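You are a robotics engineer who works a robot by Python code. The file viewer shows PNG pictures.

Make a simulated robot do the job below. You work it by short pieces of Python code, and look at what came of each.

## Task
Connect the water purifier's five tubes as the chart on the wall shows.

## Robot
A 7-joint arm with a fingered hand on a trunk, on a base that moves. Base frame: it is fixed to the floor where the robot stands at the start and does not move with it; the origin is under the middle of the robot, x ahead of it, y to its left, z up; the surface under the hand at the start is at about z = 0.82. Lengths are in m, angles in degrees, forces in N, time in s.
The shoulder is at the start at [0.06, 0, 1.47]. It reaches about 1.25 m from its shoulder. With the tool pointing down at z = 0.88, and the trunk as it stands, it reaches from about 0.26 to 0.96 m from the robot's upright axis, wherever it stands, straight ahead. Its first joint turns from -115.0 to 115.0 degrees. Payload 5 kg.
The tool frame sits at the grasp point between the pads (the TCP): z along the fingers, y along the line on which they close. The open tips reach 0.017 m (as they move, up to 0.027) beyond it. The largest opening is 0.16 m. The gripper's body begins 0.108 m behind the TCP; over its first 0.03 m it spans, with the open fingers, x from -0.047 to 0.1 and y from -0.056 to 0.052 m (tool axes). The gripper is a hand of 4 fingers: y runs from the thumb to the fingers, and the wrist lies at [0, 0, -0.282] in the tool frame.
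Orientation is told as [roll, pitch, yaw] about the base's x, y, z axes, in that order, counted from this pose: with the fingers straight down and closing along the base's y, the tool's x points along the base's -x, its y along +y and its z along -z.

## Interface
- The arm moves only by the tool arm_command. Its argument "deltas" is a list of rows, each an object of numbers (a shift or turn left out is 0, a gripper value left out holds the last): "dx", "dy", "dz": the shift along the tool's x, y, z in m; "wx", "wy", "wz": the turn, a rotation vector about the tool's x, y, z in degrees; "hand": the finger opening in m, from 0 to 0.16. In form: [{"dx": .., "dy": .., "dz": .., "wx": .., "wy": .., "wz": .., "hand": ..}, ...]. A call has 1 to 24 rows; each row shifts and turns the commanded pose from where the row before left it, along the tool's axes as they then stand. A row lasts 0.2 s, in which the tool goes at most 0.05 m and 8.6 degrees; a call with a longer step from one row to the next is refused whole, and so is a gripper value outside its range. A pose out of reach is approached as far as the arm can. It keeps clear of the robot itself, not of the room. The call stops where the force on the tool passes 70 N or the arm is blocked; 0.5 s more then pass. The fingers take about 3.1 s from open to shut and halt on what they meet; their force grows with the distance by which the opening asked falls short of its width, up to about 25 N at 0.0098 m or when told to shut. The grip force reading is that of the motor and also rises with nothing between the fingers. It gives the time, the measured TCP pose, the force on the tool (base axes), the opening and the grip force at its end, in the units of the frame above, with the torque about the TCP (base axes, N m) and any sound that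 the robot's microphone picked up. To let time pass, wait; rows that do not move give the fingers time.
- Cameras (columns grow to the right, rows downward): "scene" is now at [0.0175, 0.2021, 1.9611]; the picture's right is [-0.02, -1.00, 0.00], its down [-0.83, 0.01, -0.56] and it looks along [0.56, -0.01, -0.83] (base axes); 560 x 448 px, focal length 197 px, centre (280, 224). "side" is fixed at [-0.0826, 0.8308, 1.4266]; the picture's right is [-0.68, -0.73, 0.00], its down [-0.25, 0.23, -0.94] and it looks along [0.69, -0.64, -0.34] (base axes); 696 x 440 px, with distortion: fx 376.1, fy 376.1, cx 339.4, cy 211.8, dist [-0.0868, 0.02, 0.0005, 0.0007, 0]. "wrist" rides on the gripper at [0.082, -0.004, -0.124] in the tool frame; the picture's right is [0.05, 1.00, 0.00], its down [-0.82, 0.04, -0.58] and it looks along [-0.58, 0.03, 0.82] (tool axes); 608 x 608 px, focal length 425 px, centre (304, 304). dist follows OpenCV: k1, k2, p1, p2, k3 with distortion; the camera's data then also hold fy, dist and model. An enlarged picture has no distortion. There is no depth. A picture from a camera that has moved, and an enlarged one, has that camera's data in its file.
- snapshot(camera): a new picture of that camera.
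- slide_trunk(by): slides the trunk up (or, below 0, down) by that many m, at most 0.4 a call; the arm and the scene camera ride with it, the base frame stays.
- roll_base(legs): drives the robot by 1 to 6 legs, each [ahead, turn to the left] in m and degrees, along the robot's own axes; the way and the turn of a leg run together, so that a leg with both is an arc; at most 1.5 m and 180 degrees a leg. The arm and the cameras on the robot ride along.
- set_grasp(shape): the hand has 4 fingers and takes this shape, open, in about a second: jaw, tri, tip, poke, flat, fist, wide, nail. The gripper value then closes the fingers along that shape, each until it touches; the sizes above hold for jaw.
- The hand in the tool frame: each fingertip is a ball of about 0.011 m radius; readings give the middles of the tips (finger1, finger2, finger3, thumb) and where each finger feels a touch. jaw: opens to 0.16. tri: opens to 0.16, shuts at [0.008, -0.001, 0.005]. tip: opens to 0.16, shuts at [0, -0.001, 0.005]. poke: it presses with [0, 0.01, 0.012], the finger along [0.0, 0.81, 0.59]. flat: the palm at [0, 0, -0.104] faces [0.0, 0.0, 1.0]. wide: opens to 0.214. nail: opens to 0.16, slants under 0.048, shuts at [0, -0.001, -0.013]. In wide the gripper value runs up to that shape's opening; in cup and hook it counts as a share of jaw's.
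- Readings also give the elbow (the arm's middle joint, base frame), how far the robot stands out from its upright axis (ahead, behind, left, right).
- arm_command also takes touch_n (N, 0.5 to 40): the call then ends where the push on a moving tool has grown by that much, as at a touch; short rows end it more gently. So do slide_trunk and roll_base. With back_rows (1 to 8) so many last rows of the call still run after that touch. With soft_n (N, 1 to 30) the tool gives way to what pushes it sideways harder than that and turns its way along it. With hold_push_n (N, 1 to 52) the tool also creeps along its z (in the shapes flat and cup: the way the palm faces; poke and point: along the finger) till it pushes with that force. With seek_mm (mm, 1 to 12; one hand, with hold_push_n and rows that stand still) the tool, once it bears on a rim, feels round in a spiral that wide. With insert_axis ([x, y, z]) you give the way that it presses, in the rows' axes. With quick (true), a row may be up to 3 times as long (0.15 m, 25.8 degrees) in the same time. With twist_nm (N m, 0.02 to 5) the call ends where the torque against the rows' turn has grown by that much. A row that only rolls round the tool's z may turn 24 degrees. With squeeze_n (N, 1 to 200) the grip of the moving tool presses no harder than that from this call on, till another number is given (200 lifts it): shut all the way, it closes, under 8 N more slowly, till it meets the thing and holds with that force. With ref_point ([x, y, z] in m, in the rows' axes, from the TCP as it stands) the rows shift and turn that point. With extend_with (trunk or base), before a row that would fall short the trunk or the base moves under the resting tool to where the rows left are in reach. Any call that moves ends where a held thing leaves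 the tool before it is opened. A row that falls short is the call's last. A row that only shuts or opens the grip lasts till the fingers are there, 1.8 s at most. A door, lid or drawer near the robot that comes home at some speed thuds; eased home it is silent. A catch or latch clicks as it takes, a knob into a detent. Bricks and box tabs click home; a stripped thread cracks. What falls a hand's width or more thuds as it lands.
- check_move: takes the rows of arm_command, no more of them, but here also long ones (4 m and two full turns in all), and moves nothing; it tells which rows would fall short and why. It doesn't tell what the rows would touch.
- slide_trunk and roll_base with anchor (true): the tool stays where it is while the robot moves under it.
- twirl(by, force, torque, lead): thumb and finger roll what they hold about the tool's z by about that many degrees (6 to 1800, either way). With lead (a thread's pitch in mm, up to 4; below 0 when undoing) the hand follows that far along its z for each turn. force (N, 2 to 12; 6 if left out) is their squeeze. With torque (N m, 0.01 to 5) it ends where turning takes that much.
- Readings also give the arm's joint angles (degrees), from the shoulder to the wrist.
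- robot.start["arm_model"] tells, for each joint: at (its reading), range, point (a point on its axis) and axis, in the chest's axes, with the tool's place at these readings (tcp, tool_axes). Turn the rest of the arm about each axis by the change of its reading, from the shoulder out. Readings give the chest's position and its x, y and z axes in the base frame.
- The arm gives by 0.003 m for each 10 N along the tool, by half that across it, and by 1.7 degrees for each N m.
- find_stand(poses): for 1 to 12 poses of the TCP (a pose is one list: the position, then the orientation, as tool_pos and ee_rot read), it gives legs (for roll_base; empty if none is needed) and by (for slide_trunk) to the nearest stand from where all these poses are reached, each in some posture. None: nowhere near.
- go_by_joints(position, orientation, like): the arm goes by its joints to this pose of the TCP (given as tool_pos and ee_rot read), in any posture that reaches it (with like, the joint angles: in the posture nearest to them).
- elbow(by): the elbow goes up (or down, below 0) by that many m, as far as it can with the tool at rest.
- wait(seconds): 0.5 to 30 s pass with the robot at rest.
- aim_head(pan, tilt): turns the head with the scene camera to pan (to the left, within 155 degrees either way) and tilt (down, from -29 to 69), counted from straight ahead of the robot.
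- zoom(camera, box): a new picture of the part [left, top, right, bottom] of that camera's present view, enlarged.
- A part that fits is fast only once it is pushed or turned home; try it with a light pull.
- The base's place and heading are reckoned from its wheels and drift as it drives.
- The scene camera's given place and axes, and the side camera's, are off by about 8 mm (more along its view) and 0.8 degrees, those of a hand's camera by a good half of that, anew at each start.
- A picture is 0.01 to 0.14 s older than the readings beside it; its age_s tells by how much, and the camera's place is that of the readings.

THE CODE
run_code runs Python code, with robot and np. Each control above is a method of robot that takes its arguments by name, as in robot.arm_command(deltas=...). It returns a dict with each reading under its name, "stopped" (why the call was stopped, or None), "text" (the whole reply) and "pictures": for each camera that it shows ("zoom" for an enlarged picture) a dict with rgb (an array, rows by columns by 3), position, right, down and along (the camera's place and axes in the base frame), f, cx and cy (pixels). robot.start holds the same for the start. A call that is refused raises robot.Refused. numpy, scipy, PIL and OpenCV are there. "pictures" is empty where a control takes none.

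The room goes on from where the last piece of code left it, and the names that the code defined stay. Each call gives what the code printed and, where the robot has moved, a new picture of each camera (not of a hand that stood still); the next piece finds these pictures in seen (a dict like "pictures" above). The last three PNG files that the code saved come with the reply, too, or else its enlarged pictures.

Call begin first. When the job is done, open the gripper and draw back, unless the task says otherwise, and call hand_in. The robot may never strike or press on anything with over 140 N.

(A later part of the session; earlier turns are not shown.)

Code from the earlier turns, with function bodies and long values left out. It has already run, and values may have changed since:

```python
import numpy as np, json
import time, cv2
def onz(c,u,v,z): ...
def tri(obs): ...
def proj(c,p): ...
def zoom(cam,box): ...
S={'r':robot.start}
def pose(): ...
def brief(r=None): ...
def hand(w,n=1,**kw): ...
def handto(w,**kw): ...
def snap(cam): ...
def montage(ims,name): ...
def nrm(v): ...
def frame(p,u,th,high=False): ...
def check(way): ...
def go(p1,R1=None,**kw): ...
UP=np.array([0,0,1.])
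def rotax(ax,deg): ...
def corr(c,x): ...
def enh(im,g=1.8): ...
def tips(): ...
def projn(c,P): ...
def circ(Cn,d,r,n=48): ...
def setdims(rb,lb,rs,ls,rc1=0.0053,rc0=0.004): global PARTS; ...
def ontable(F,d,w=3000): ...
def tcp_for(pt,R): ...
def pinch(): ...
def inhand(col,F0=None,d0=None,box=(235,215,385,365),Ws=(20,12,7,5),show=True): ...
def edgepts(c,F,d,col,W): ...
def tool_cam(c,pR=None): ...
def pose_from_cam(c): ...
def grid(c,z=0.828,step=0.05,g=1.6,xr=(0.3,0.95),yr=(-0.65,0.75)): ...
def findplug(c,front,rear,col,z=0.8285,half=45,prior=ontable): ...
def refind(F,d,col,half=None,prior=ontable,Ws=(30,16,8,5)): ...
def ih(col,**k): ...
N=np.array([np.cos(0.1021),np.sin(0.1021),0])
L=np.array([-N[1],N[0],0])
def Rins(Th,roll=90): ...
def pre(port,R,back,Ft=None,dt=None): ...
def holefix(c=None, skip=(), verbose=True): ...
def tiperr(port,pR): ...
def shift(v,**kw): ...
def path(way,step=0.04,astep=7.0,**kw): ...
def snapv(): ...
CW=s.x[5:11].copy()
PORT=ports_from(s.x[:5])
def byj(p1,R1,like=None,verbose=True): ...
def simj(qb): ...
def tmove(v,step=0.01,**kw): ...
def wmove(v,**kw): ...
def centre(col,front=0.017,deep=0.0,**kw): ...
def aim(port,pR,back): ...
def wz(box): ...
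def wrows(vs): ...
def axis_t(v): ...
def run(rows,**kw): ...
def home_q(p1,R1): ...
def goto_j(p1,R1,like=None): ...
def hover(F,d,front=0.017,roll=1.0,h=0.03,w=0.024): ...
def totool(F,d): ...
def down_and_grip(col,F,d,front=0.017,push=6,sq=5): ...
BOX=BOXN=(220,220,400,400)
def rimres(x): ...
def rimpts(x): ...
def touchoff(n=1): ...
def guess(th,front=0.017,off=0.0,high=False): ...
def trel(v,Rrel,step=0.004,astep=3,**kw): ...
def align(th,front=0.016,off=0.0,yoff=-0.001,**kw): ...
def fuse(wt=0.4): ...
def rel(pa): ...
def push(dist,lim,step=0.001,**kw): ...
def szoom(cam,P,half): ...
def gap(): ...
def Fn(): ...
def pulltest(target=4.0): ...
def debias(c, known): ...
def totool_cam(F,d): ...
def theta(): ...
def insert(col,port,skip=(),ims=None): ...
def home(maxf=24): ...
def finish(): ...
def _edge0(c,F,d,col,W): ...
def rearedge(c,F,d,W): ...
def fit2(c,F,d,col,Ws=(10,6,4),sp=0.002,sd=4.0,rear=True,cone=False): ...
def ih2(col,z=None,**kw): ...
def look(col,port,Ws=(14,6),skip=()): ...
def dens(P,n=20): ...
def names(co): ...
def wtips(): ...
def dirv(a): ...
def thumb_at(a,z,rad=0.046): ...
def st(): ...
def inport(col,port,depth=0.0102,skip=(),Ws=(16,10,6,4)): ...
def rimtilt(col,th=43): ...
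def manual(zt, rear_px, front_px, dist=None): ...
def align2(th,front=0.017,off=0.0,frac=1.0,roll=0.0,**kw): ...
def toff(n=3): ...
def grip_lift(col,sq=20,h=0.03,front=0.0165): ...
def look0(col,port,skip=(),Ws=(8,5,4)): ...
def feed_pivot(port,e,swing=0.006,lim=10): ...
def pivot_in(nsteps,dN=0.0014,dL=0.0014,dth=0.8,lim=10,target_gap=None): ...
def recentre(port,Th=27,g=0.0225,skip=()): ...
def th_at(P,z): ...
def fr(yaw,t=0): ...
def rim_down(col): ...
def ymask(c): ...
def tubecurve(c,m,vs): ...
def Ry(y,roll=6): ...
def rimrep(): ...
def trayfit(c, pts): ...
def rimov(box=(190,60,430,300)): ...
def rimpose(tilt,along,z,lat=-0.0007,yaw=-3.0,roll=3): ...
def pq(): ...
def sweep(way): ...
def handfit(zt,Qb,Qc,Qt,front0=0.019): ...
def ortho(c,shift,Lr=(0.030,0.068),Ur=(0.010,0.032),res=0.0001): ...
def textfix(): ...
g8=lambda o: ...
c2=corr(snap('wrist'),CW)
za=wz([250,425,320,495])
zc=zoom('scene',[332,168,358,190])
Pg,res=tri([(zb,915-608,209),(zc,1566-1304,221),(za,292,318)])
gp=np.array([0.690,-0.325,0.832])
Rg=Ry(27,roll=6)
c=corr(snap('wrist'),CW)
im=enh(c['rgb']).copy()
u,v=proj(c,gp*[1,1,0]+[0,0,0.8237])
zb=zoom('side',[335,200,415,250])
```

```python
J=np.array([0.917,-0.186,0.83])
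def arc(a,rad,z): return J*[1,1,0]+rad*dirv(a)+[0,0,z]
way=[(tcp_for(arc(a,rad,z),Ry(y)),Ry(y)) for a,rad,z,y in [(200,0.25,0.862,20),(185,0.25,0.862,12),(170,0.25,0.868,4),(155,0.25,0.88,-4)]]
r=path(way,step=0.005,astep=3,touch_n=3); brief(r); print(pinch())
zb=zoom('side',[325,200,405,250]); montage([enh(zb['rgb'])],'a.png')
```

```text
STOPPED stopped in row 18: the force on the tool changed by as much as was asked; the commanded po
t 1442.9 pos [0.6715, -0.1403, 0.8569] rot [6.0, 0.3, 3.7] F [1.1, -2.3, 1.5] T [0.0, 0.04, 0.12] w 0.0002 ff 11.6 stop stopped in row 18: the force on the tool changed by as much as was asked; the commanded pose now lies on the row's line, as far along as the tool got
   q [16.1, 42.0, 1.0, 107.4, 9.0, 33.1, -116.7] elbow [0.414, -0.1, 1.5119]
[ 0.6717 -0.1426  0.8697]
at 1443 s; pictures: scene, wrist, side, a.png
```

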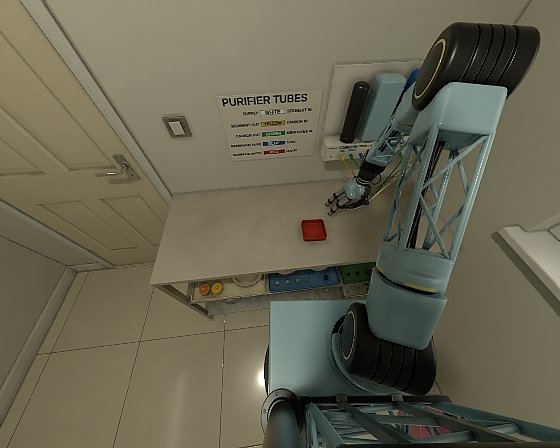

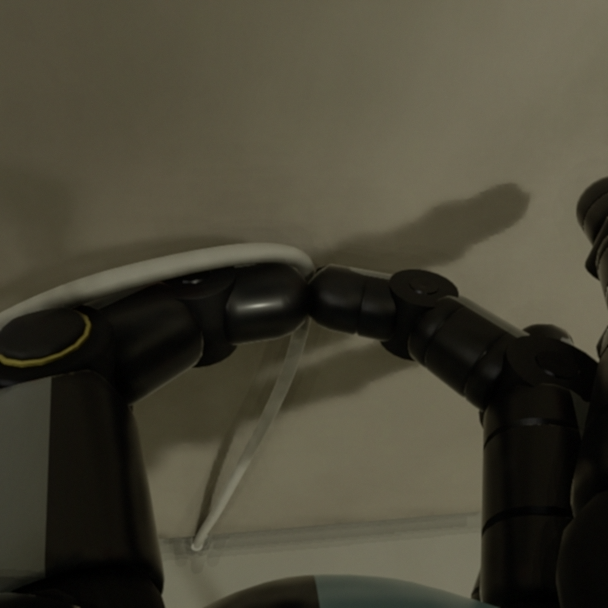

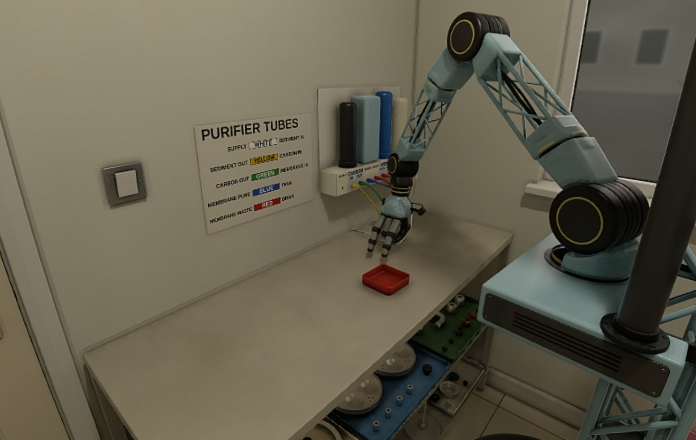

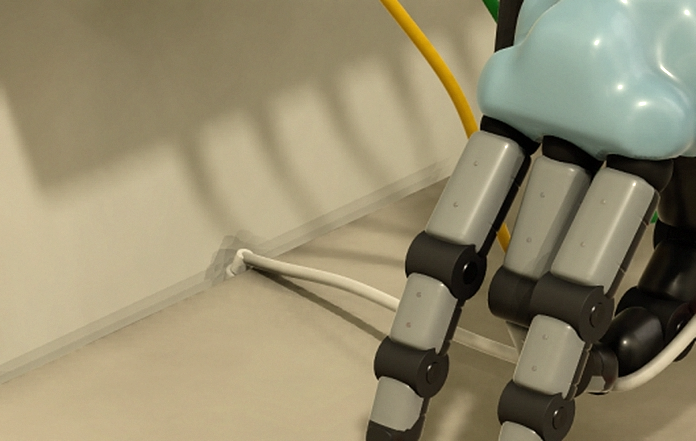

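```python
def Ryt(y,t,roll=4):
    pB=dirv(y); return rotax(pB,roll)@frame(pB,UP,t)
P9=PORT[9]-0.034*N
pts=[((0.678,-0.155,0.885),0,4),((0.700,-0.14,0.935),-4,12),((0.733,-0.12,0.980),-10,22)]
for P,_,_ in pts: print(np.linalg.norm(np.array(P)-J).round(3),np.linalg.norm(np.array(P)-P9).round(3))
r=wmove([0.003,-0.012,0.005],step=0.005); tips()
r=path([(tcp_for(P,Ryt(y,t)),Ryt(y,t)) for P,y,t in pts],step=0.005,astep=2,touch_n=3); brief(r); print(pinch())
zb=zoom('side',[325,185,405,245]); montage([enh(zb['rgb'])],'a.png')
```

```text
0.247 0.402
0.245 0.389
0.246 0.385
w 0.0002 ff 12.4 F [0.4, -0.1, 0.4] tips [-0.0004, 0.007, -0.0112] [-0.0001, -0.0136, -0.0139] touch None stop None None
t 1450.9 pos [0.7394, -0.1176, 0.9686] rot [4.4, -21.9, -11.4] F [0.0, 0.3, -0.8] T [-0.03, 0.02, 0.03] w 0.0002 ff 12.0 stop None
   q [13.2, 29.5, 1.8, 115.3, 15.5, 13.7, -105.5] elbow [0.3362, -0.063, 1.5833]
[ 0.7343 -0.1186  0.9806]
at 1451 s; pictures: scene, wrist, side, a.png
```

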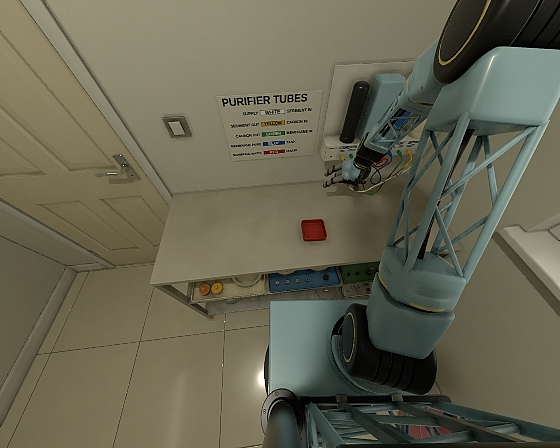

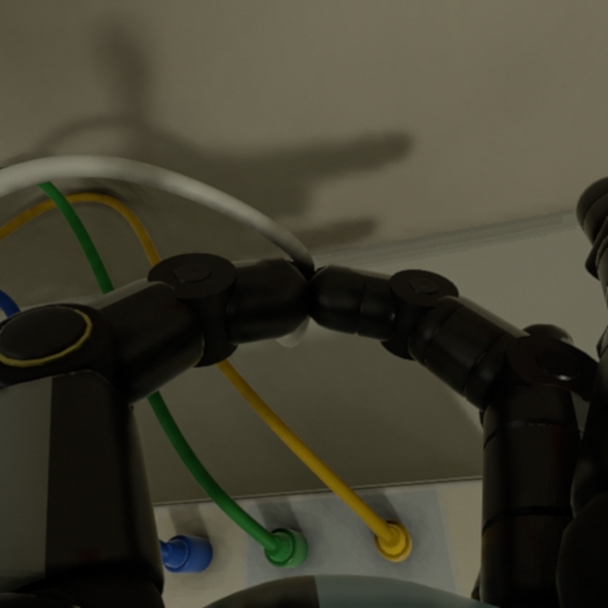

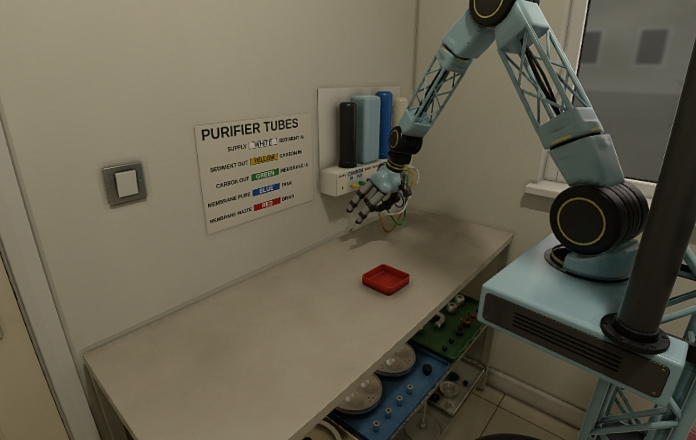

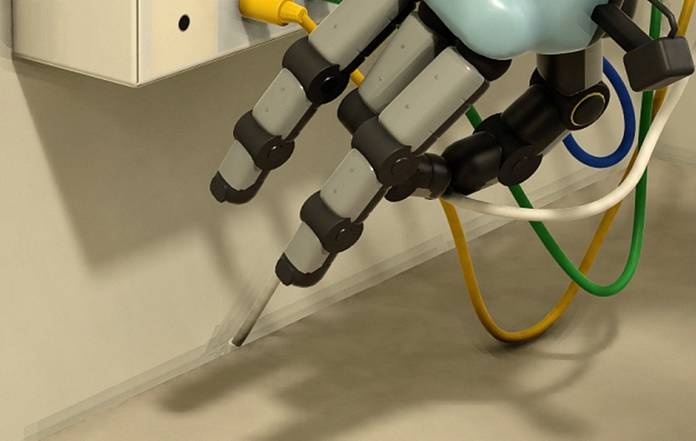

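```python
r=wmove([0,0.008,0.075],step=0.004,touch_n=3); brief(r); print(pinch(),np.linalg.norm(pinch()-J))
zb=zoom('side',[325,175,405,245]); montage([enh(zb['rgb'])],'a.png')
```

```text
t 1455.5 pos [0.7379, -0.11, 1.043] rot [4.4, -21.9, -11.4] F [0.5, -0.3, -0.9] T [0.0, 0.0, 0.03] w 0.0002 ff 12.0 stop None
   q [8.4, 23.0, -3.2, 113.9, 15.0, 21.8, -103.4] elbow [0.293, -0.0379, 1.6107]
[ 0.7328 -0.111   1.055 ] 0.3002676284982147
at 1456 s; pictures: scene, wrist, side, a.png
```

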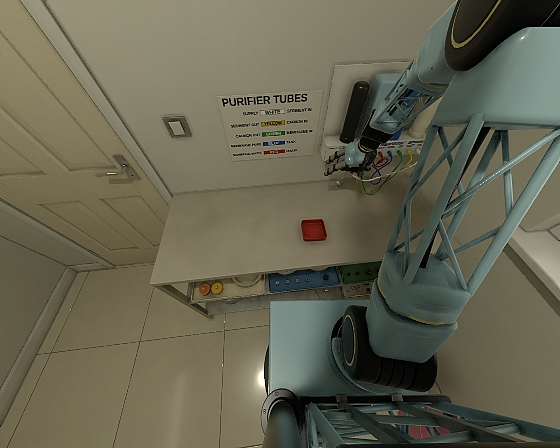

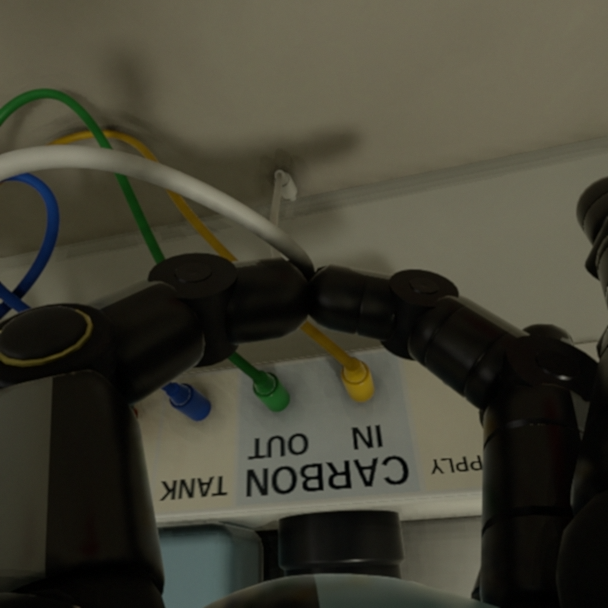

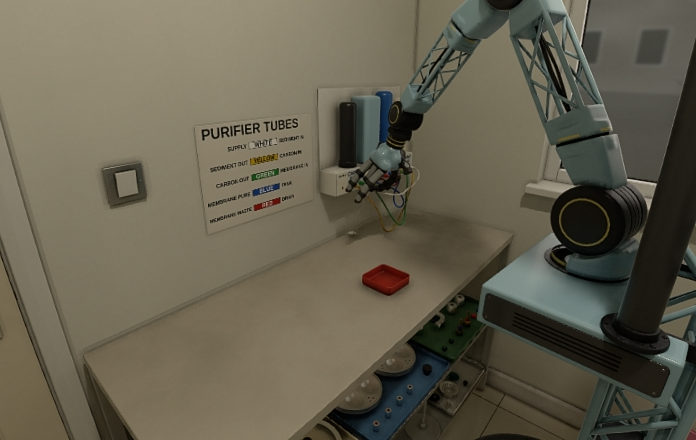

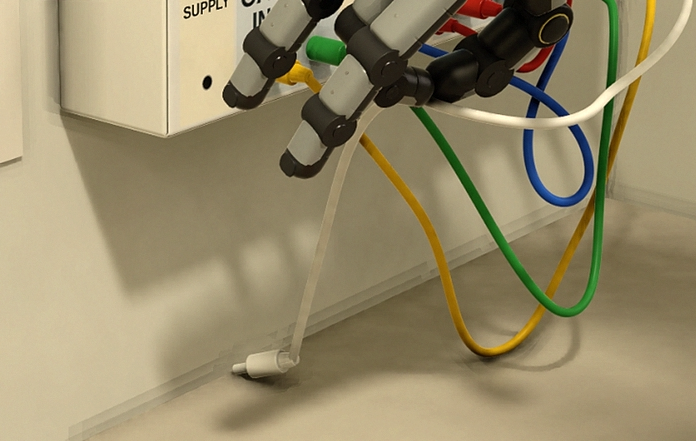

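```python
pts=[((0.66,-0.15,1.065),5,15),((0.585,-0.235,1.06),28,8)]
r=path([(tcp_for(P,Ryt(y,t)),Ryt(y,t)) for P,y,t in pts],step=0.006,astep=2,touch_n=3); brief(r); print(pinch())
zb=zoom('side',[350,165,470,265]); montage([enh(zb['rgb'])],'a.png')
```

```text
t 1465.6 pos [0.5864, -0.2322, 1.0484] rot [4.1, -7.7, 27.4] F [0.0, 0.0, 0.3] T [-0.04, -0.01, 0.0] w 0.0002 ff 11.5 stop None
   q [33.1, 20.2, 5.9, 114.9, 9.5, 44.3, -152.0] elbow [0.2417, -0.1117, 1.6223]
[ 0.5858 -0.2347  1.0612]
at 1466 s; pictures: scene, wrist, side, a.png
```

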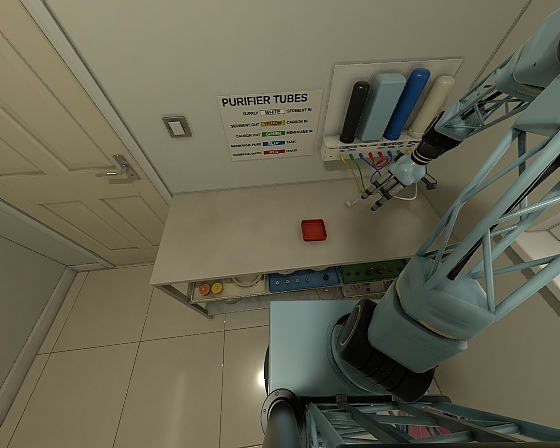

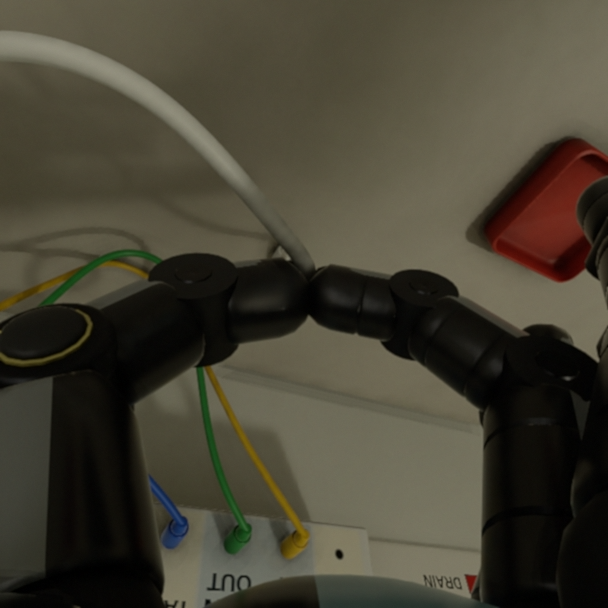

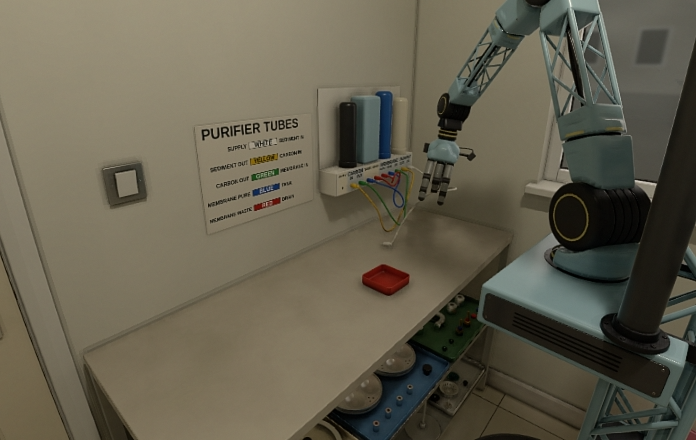

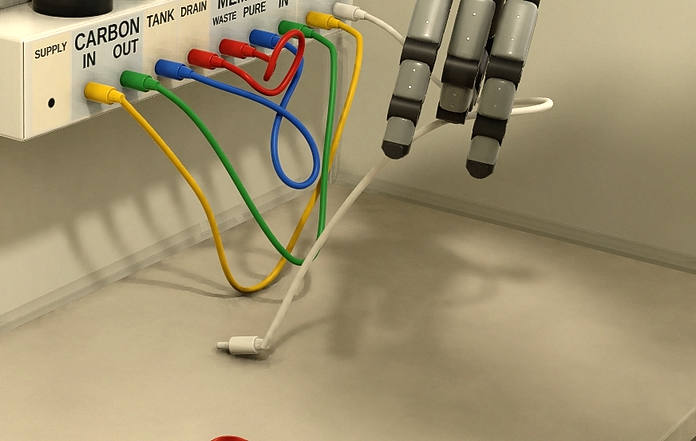

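```python
zs=szoom('scene',np.array([0.70,-0.18,0.83]),12)
Jq=onz(zb,264,348,0.8285); print(Jq, np.linalg.norm(Jq-pinch()))
pts=[((0.555,-0.30,1.0),30,4),((0.528,-0.355,0.92),30,0),((0.515,-0.383,0.845),28,0)]
for P,_,_ in pts: print(np.linalg.norm(np.array(P)-Jq).round(3),np.linalg.norm(np.array(P)-P9).round(3))
r=path([(tcp_for(P,Ryt(y,t,6)),Ryt(y,t,6)) for P,y,t in pts],step=0.006,astep=2,touch_n=3); brief(r); print(pinch())
zb=zoom('side',[360,175,480,275]); montage([enh(zb['rgb']),enh(zs['rgb'])],'a.png')
```

```text
[ 0.735  -0.2004  0.8285] 0.2785687960214699
0.268 0.348
0.274 0.367
0.286 0.401
STOPPED stopped in row 23: the force on the tool changed by as much as was asked; the commanded po
t 1484.1 pos [0.5159, -0.3801, 0.8399] rot [5.9, -0.2, 28.3] F [1.3, -0.1, 1.0] T [-0.01, 0.09, 0.09] w 0.0002 ff 11.7 stop stopped in row 23: the force on the tool changed by as much as was asked; the commanded pose now lies on the row's line, as far along as the tool got
   q [46.9, 42.6, 7.6, 110.1, -5.5, 33.2, -154.6] elbow [0.3159, -0.2637, 1.5059]
[ 0.517  -0.3822  0.8527]
at 1484 s; pictures: scene, wrist, side, a.png
```

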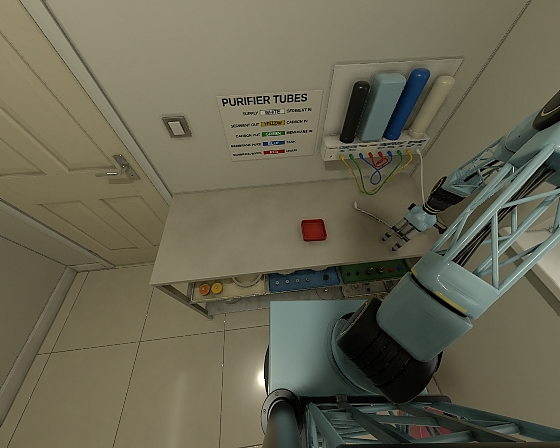

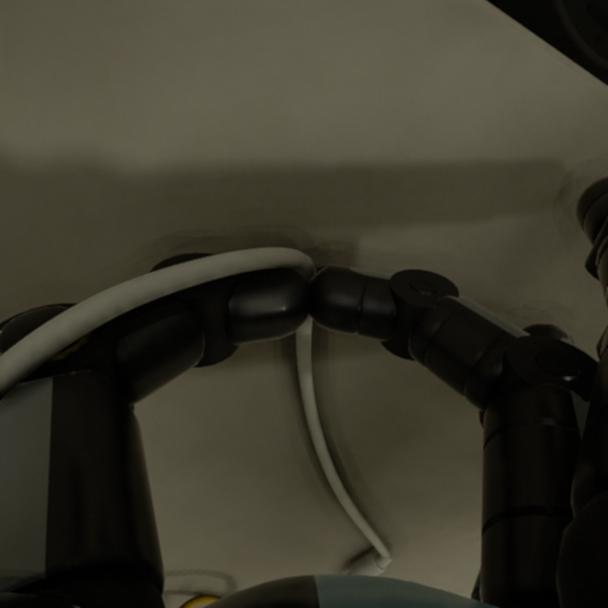

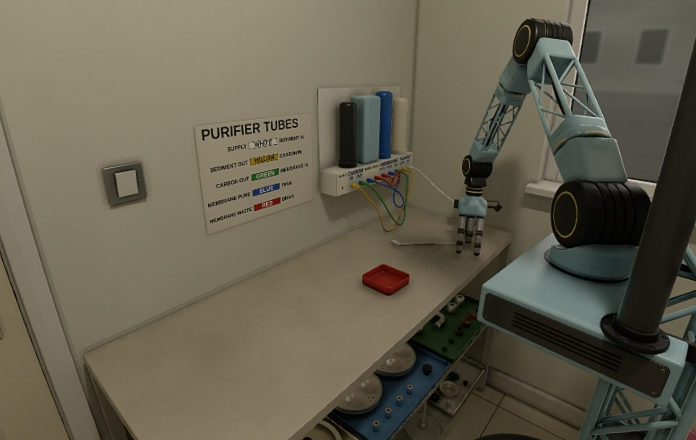

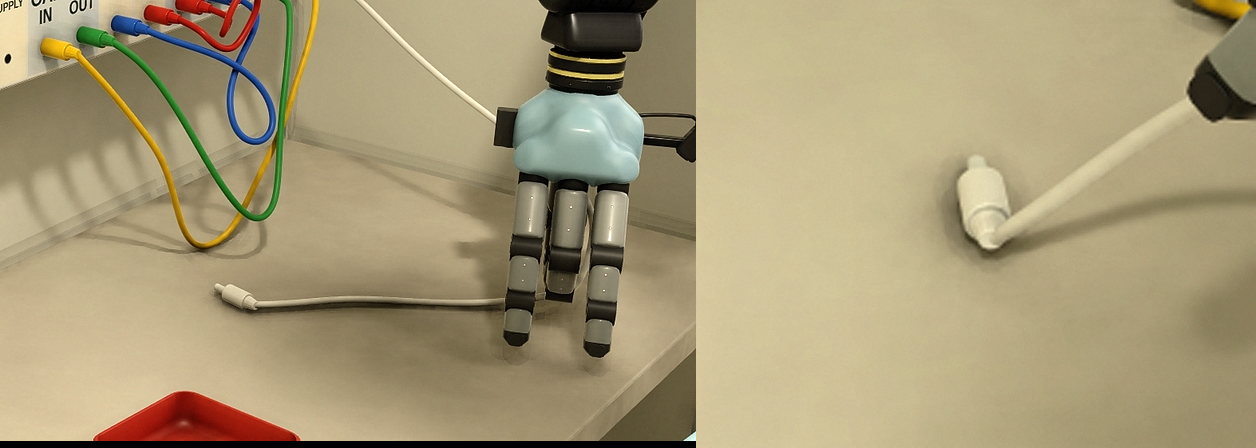

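```python
r=wmove([0.018,-0.004,-0.010],step=0.005); tips()
r=handto(0.03); r=wmove([0.03,0.02,0.004],step=0.006); tips()
r=wmove([0.0,0.03,0.10],step=0.01,touch_n=3); brief(r)
```

```text
w 0.0002 ff 12.0 F [-0.9, 0.8, -0.1] tips [-0.0004, 0.007, -0.0112] [0.0001, -0.0125, -0.0129] touch None stop None None
w 0.0298 ff 0.1 F [-0.4, -0.1, -0.3] tips [0.0003, 0.0261, -0.0111] [-0.0002, -0.0281, -0.0141] touch None stop None None
t 1493.4 pos [0.5625, -0.334, 0.933] rot [5.9, -0.3, 28.1] F [0.2, -0.7, -0.5] T [0.0, 0.0, -0.01] w 0.0298 ff 0.0 stop None
   q [42.2, 34.5, 9.2, 108.9, -3.4, 42.2, -149.9] elbow [0.3012, -0.2083, 1.5537]
at 1493 s; pictures: scene, wrist, side
```

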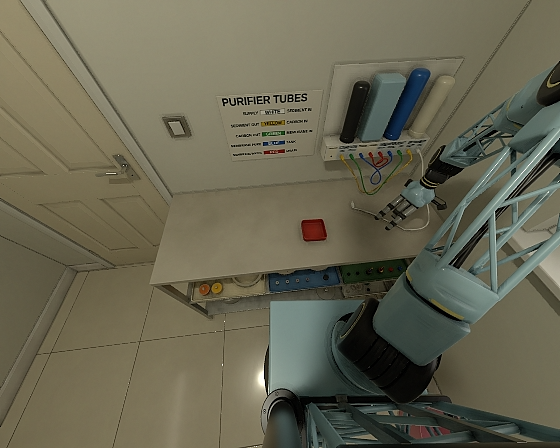

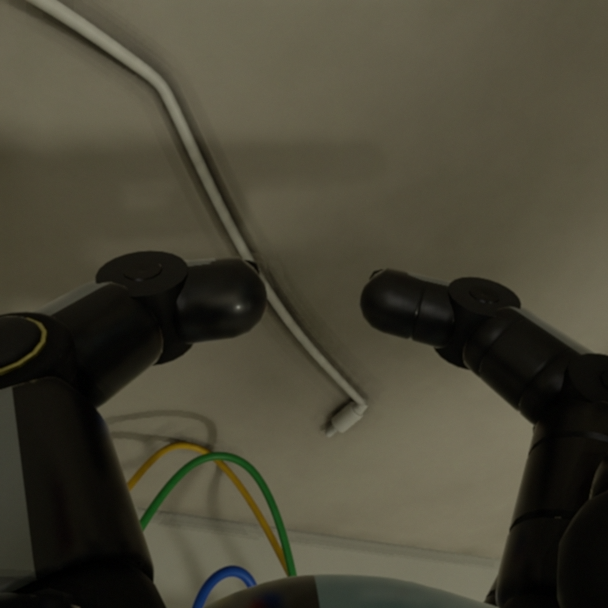

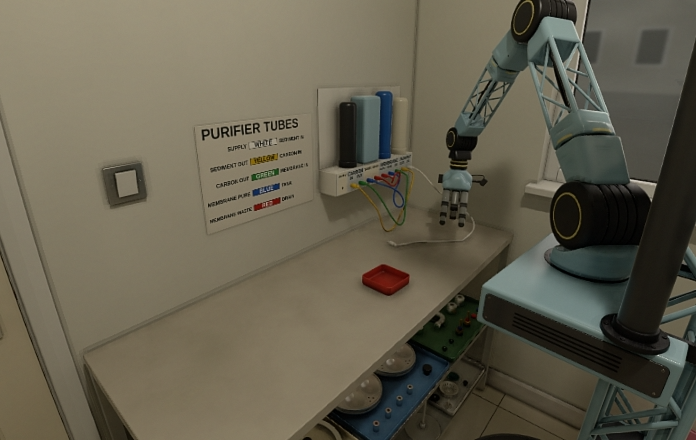

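```python
c=corr(seen['wrist'],CW); F=onz(c,336,425,0.8285); B=onz(c,355,411,0.8285); d=nrm(F-B); yw=np.degrees(np.arctan2(d[1],d[0])); print(F,yw)
r=handto(0.024)
R1=fr(yw,0); r=go(np.array([F[0],F[1],0.92])-0.07*d,R1); brief(r)
S['nostem']=False
F,d,im=refind(F,d,'white'); print(F,np.degrees(np.arctan2(d[1],d[0]))); montage([im],'a.png')
```

```text
[ 0.7269 -0.1912  0.8285] -11.413745471502255
t 1496.2 pos [0.6584, -0.1763, 0.9214] rot [-0.4, 0.2, -11.7] F [-0.4, -0.5, -0.5] T [0.01, 0.02, 0.01] w 0.0239 ff 0.0 stop None
   q [13.2, 35.0, -3.8, 109.6, 2.9, 35.7, -97.0] elbow [0.3735, -0.0765, 1.5511]
fit [ 0.7287 -0.1897  0.8296] [ 0.9928 -0.1154 -0.0313] n [128] med 0.21
[ 0.7287 -0.1897  0.8296] -6.628871209843697
at 1496 s; pictures: scene, wrist, side, a.png
```

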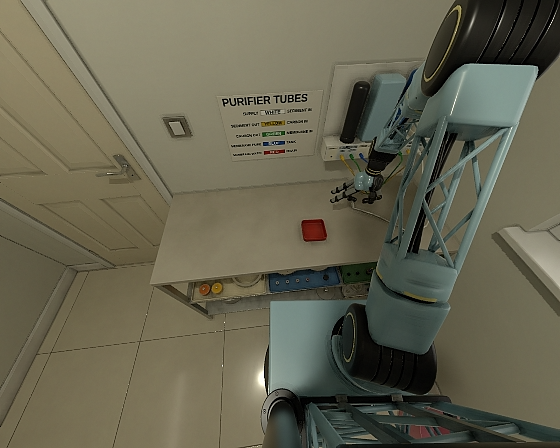

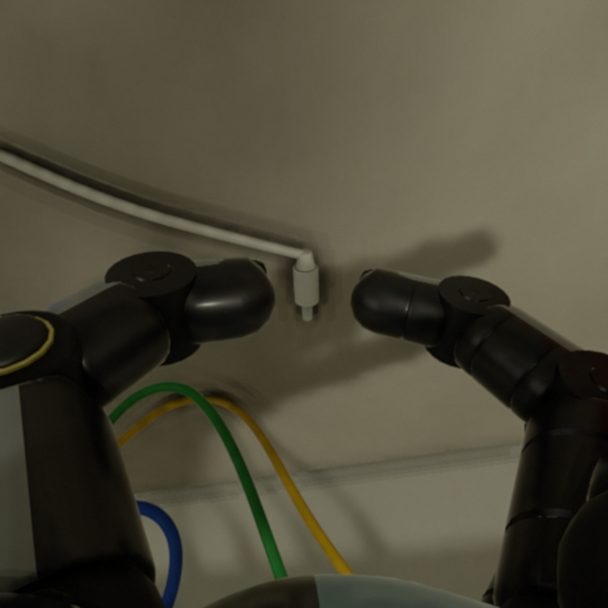

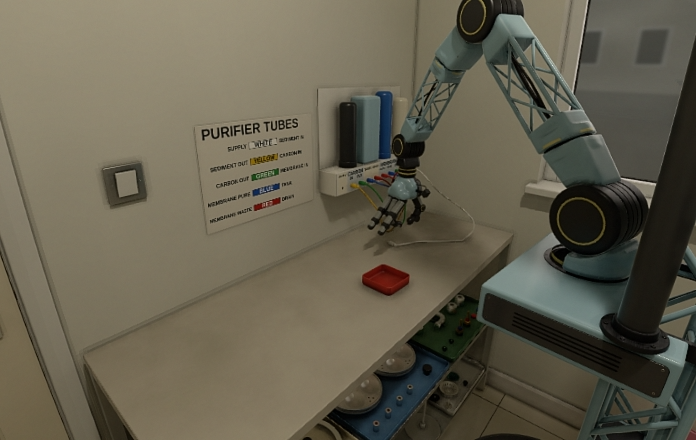

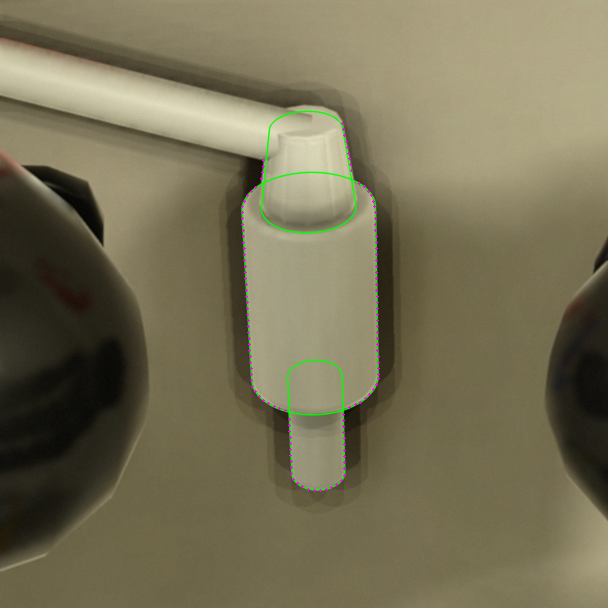

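```python
Rg=hover(F,d,front=0.015,roll=0.3,h=0.025)
ims=down_and_grip('white',F,d,front=0.015)
out=grip_lift('white',front=0.015)
montage([ims[0],out],'a.png')
```

```text
fit [ 0.7277 -0.1887  0.8291] [ 0.9931 -0.1114 -0.0364] n [132] med 0.28
STOPPED stopped in row 6: the force on the tool changed by as much as was asked; the commanded pos
w 0.0242 ff 0.1 F [0.2, 0.3, 1.3] tips [-0.0003, 0.0222, -0.011] [0.0002, -0.0247, -0.0136] touch [None, [0.0047, 0.0165, -0.0002], None, [-0.0003, -0.0247, -0.0027]] stop stopped in row 6: the force on the tool changed by as much as was asked; the commanded pose now lies on the row's line, as far along as the tool got None
[ 0.7142 -0.1864  0.8317]
w 0.0147 ff 0.1 F [-0.3, -1.0, 8.0] tips [0.0, 0.0161, -0.012] [-0.0001, -0.0193, -0.0141] touch [None, [0.0012, 0.0139, -0.003], None, [-0.0001, -0.02, -0.0015]] stop None None
[ 0.7143 -0.1869  0.8317]
w 0.0097 ff 9.0 F [-0.1, 2.0, 7.7] tips [0.0005, 0.0132, -0.012] [-0.0002, -0.0192, -0.0153] touch [[0.0298, 0.1164, 0.0], [-0.0001, 0.0054, -0.0092], [-0.0293, 0.1174, 0.0005], [0.0001, -0.0123, -0.0077]] stop None None
w 0.007 ff 19.4 F [0.5, -0.6, -0.5] tips [0.0005, 0.0132, -0.012] [-0.0006, -0.0179, -0.0137] touch [None, [-0.0004, 0.0057, -0.0096], None, [0.0004, -0.0098, -0.0114]] stop None None
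inhand F [-0.0146 -0.0023 -0.0092] d [-0.9994  0.0015  0.0352] theta 2.0 yaw 0.1 front 14.7 off [ 0.1123 -1.3242  3.248 ] n 82
at 1504 s; pictures: scene, wrist, side, a.png
```

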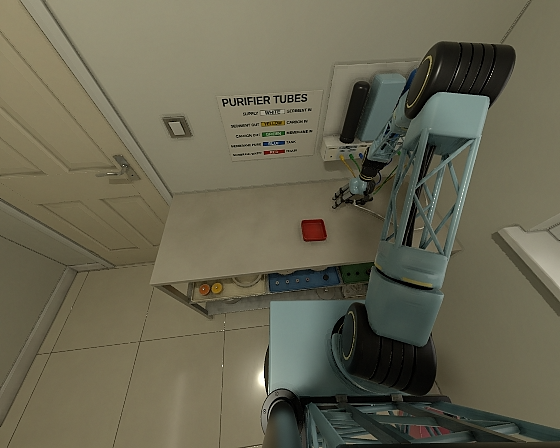

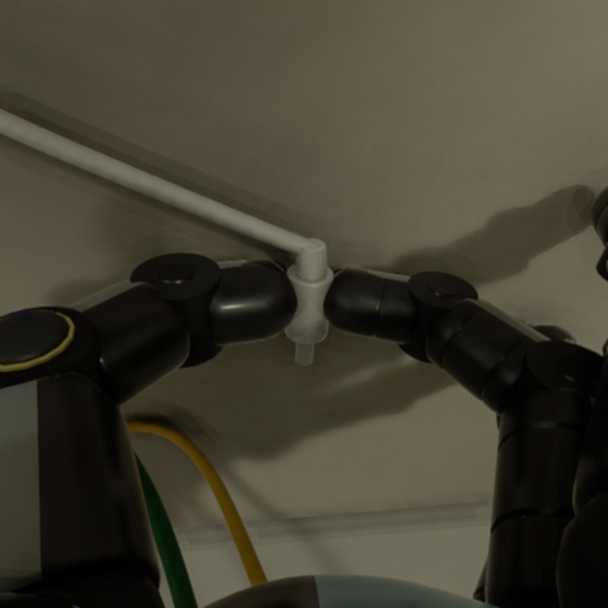

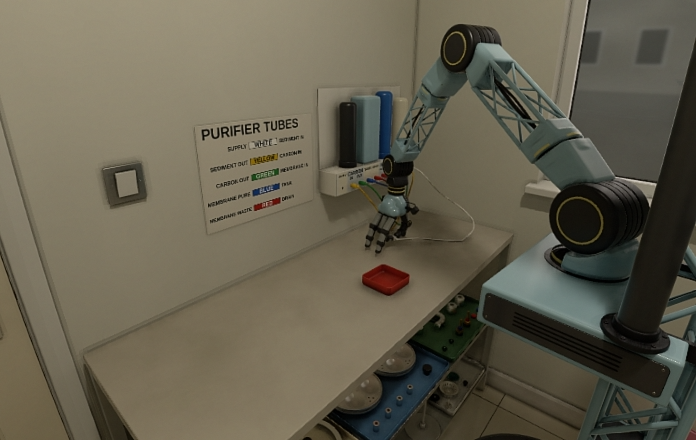

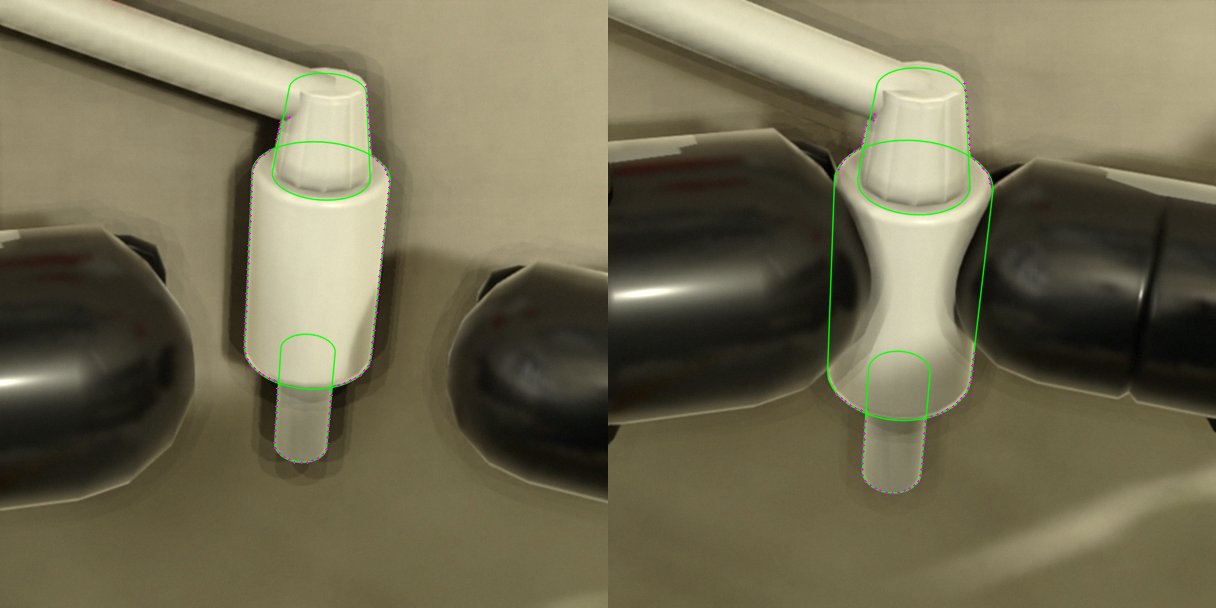

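```python
S['port']=0
guess(0,0.015,0.0047); S['Ft'][1]-=0.0012; S['dt']=nrm([-1,-0.005,0])
Ra=rotax(UP,6)@frame(N,UP,2)
p0,R0_=pose()
Ri=rotax(L,0.5)@Rins(5); Rm=rotax(UP,6)@Rins(3,roll=45)
way=[(p0+[-0.04,0.02,0.05],R0_),(tcp_for(PORT[0]-0.22*N-0.02*L+0.02*UP,Ra),Ra)]
r=path(way,step=0.015,astep=4); brief(r); tips()
way=[(tcp_for(PORT[0]-0.21*N+0.02*UP,Rm),Rm),(pre(0,Ri,0.17)+0.01*UP,Ri),(pre(0,Ri,0.12),Ri)]
check(way+[(pre(0,Ri,-0.012),Ri)])
r=path(way,step=0.02,astep=4); brief(r); tips()
print('elbow from wall',(PORT[0]+0.08*N-np.array(r['elbow']))@N)
im=ih('white',Ws=(14,8,5,4)); montage([im],'a.png')
```

```text
t 1508.2 pos [0.6249, -0.0897, 1.0536] rot [-0.2, -1.5, 11.8] F [0.5, 0.0, 0.0] T [0.02, 0.07, -0.02] w 0.0068 ff 20.0 stop None
   q [13.8, 19.1, 5.3, 115.3, -1.8, 44.1, -109.4] elbow [0.2589, -0.0456, 1.6242]
w 0.0068 ff 20.0 F [0.5, 0.0, 0.0] tips [0.0005, 0.0132, -0.012] [-0.0006, -0.0179, -0.0137] touch [None, [-0.0002, 0.0058, -0.0097], None, [-0.0006, -0.0087, -0.0107]] stop None None
every row is in reach
fingertips at the last pose, as now bent (base frame): [[0.792, -0.069, 0.949], [0.819, -0.048, 1.031], [0.851, -0.057, 0.95], [0.818, -0.046, 1.062]]
t 1515.1 pos [0.6881, -0.0735, 1.0436] rot [-89.6, 0.3, 11.0] F [0.1, 0.0, -0.8] T [0.02, -0.02, 0.05] w 0.0067 ff 19.9 stop None
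   q [-37.4, 52.0, -22.7, 110.1, -72.1, 77.6, -24.3] elbow [0.4024, 0.2387, 1.4431]
w 0.0067 ff 19.9 F [0.1, 0.0, -0.8] tips [0.0005, 0.0132, -0.012] [0.0007, -0.0167, -0.0143] touch [None, [0.0002, 0.0069, -0.0097], None, [-0.0004, -0.0075, -0.0117]] stop None None
elbow from wall 0.4846867912041676
inhand F [-0.0155 -0.0021 -0.0071] d [-1.     -0.0014  0.0008] theta 0.0 yaw -0.1 front 15.5 off [ 0.0065 -1.0993  5.8998] n 84
at 1515 s; pictures: scene, wrist, side, a.png
```

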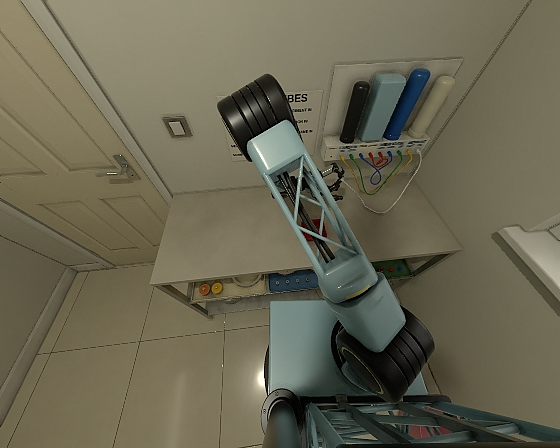

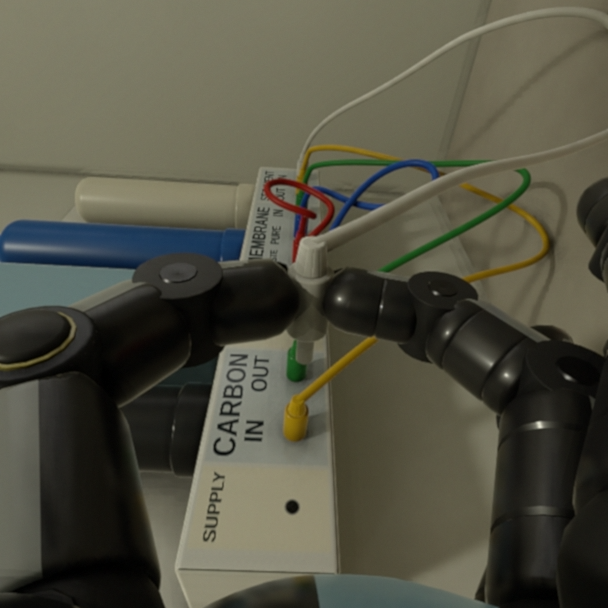

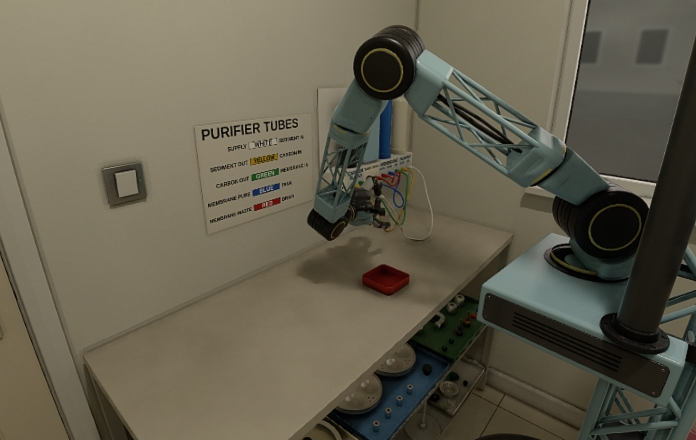

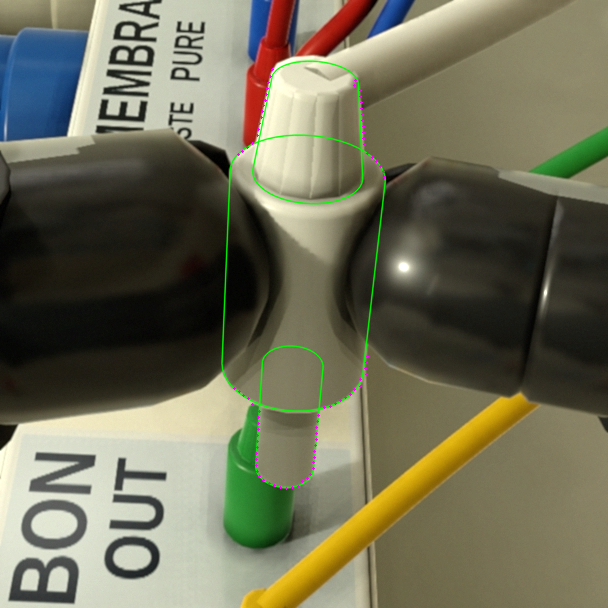

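```python
r=path([(pre(0,Ri,0.04),Ri),(pre(0,Ri,0.013),Ri)],step=0.008,astep=3); st()
def look00():
    c=corr(snap('wrist'),CW); im=ih('white',Ws=(6,4,4)); pR=holefix(c,skip=tuple(range(1,10))); e=tiperr(0,pR)
    ct=tool_cam(S['zlast']); p,R=pR
    P=projn(ct,(circ(PORT[0],N,0.0037)-p)@R); cv2.polylines(im,[np.round((P-.5)*16).astype(np.int32)],True,(0,255,255),1,cv2.LINE_AA,4)
    return im,pR,e
im,pR,e=look00(); montage([im],'a.png')
```

```text
pinch(N,L,U) [-42.7   3.8   0.2] F [ 0.7 -0.5 -0.1] Tz 0.03 w 0.0067 ff 20.4 ([0.0003, 0.0061, -0.01], [0.0008, -0.008, -0.0108])
inhand F [-0.0163 -0.002  -0.006 ] d [-0.9999  0.0082 -0.0094] theta -0.5 yaw 0.5 front 16.2 off [-0.076  -1.0864  7.1173] n 83
holes [0] shift [-0.353  -0.5451  0.2209] res 0.060693219470294935
tip rel port (N,L,U) mm [-12.092   -1.5491   0.4008] dir left 5.7 up -0.9
at 1519 s; pictures: scene, wrist, side, a.png
```

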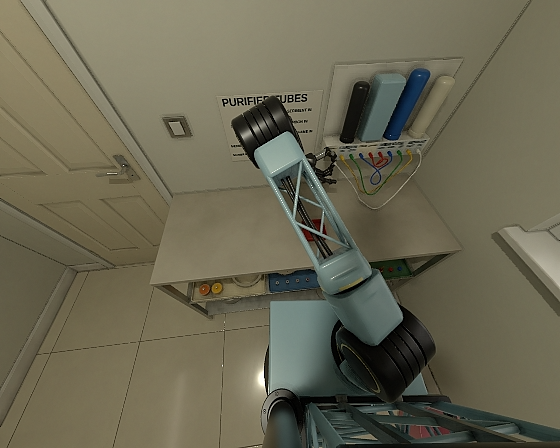

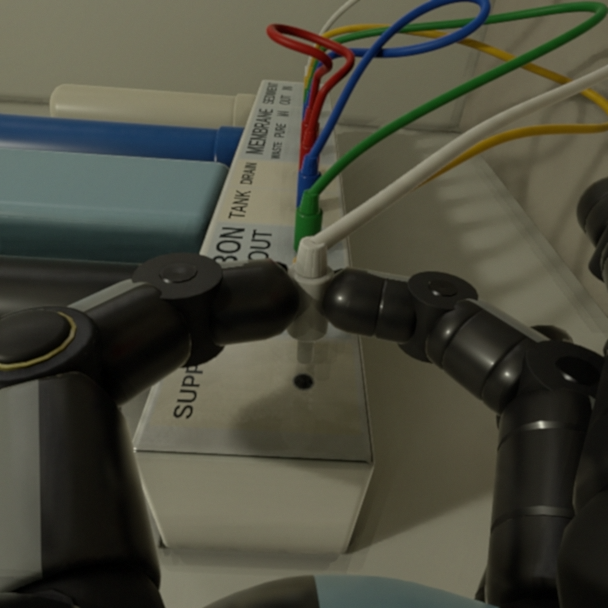

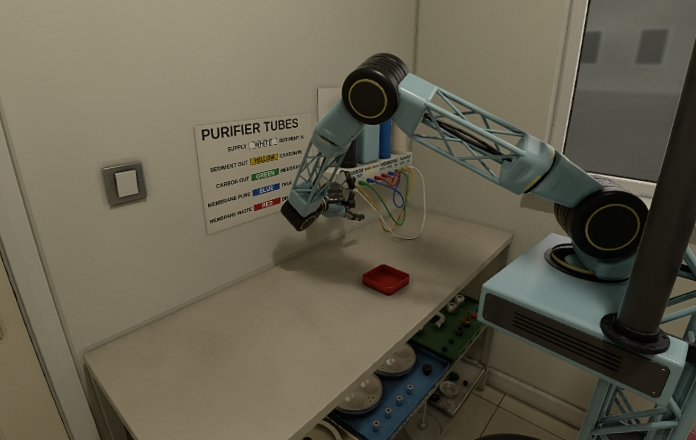

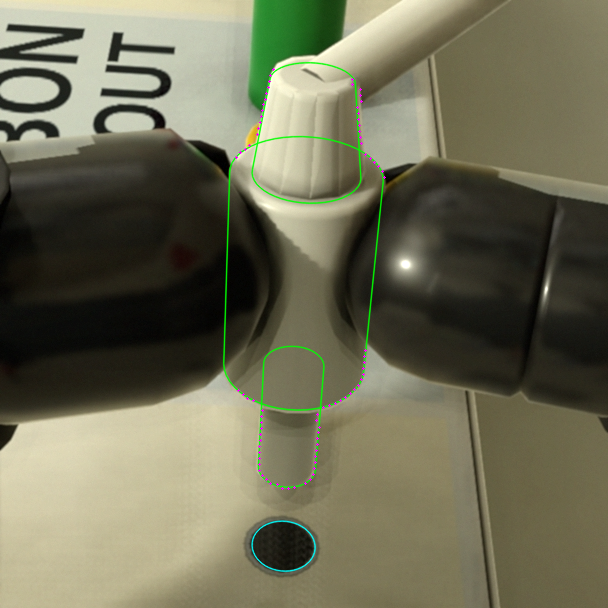

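```python
r=run(wrows([0.003*N]*3+[np.zeros(3)])); st()
i0=enh(wz(BOX)['rgb'])
r=run(wrows([0.001*N]*7),touch_n=3.5); st(); print(r['stopped'])
i1=enh(wz(BOX)['rgb'])
montage([i0,i1],'a.png')
```

```text
pinch(N,L,U) [-32.7   3.5   0.9] F [-0.2 -0.5 -1.6] Tz 0.03 w 0.0067 ff 19.6 ([0.0003, 0.0057, -0.0093], [0.0001, -0.0081, -0.0104])
pinch(N,L,U) [-26.6   2.2  -1.4] F [-1.2  0.2  1.2] Tz 0.0 w 0.0067 ff 20.1 ([0.0003, 0.0046, -0.0097], [0.0, -0.0075, -0.0112])
None
at 1521 s; pictures: scene, wrist, side, a.png
```

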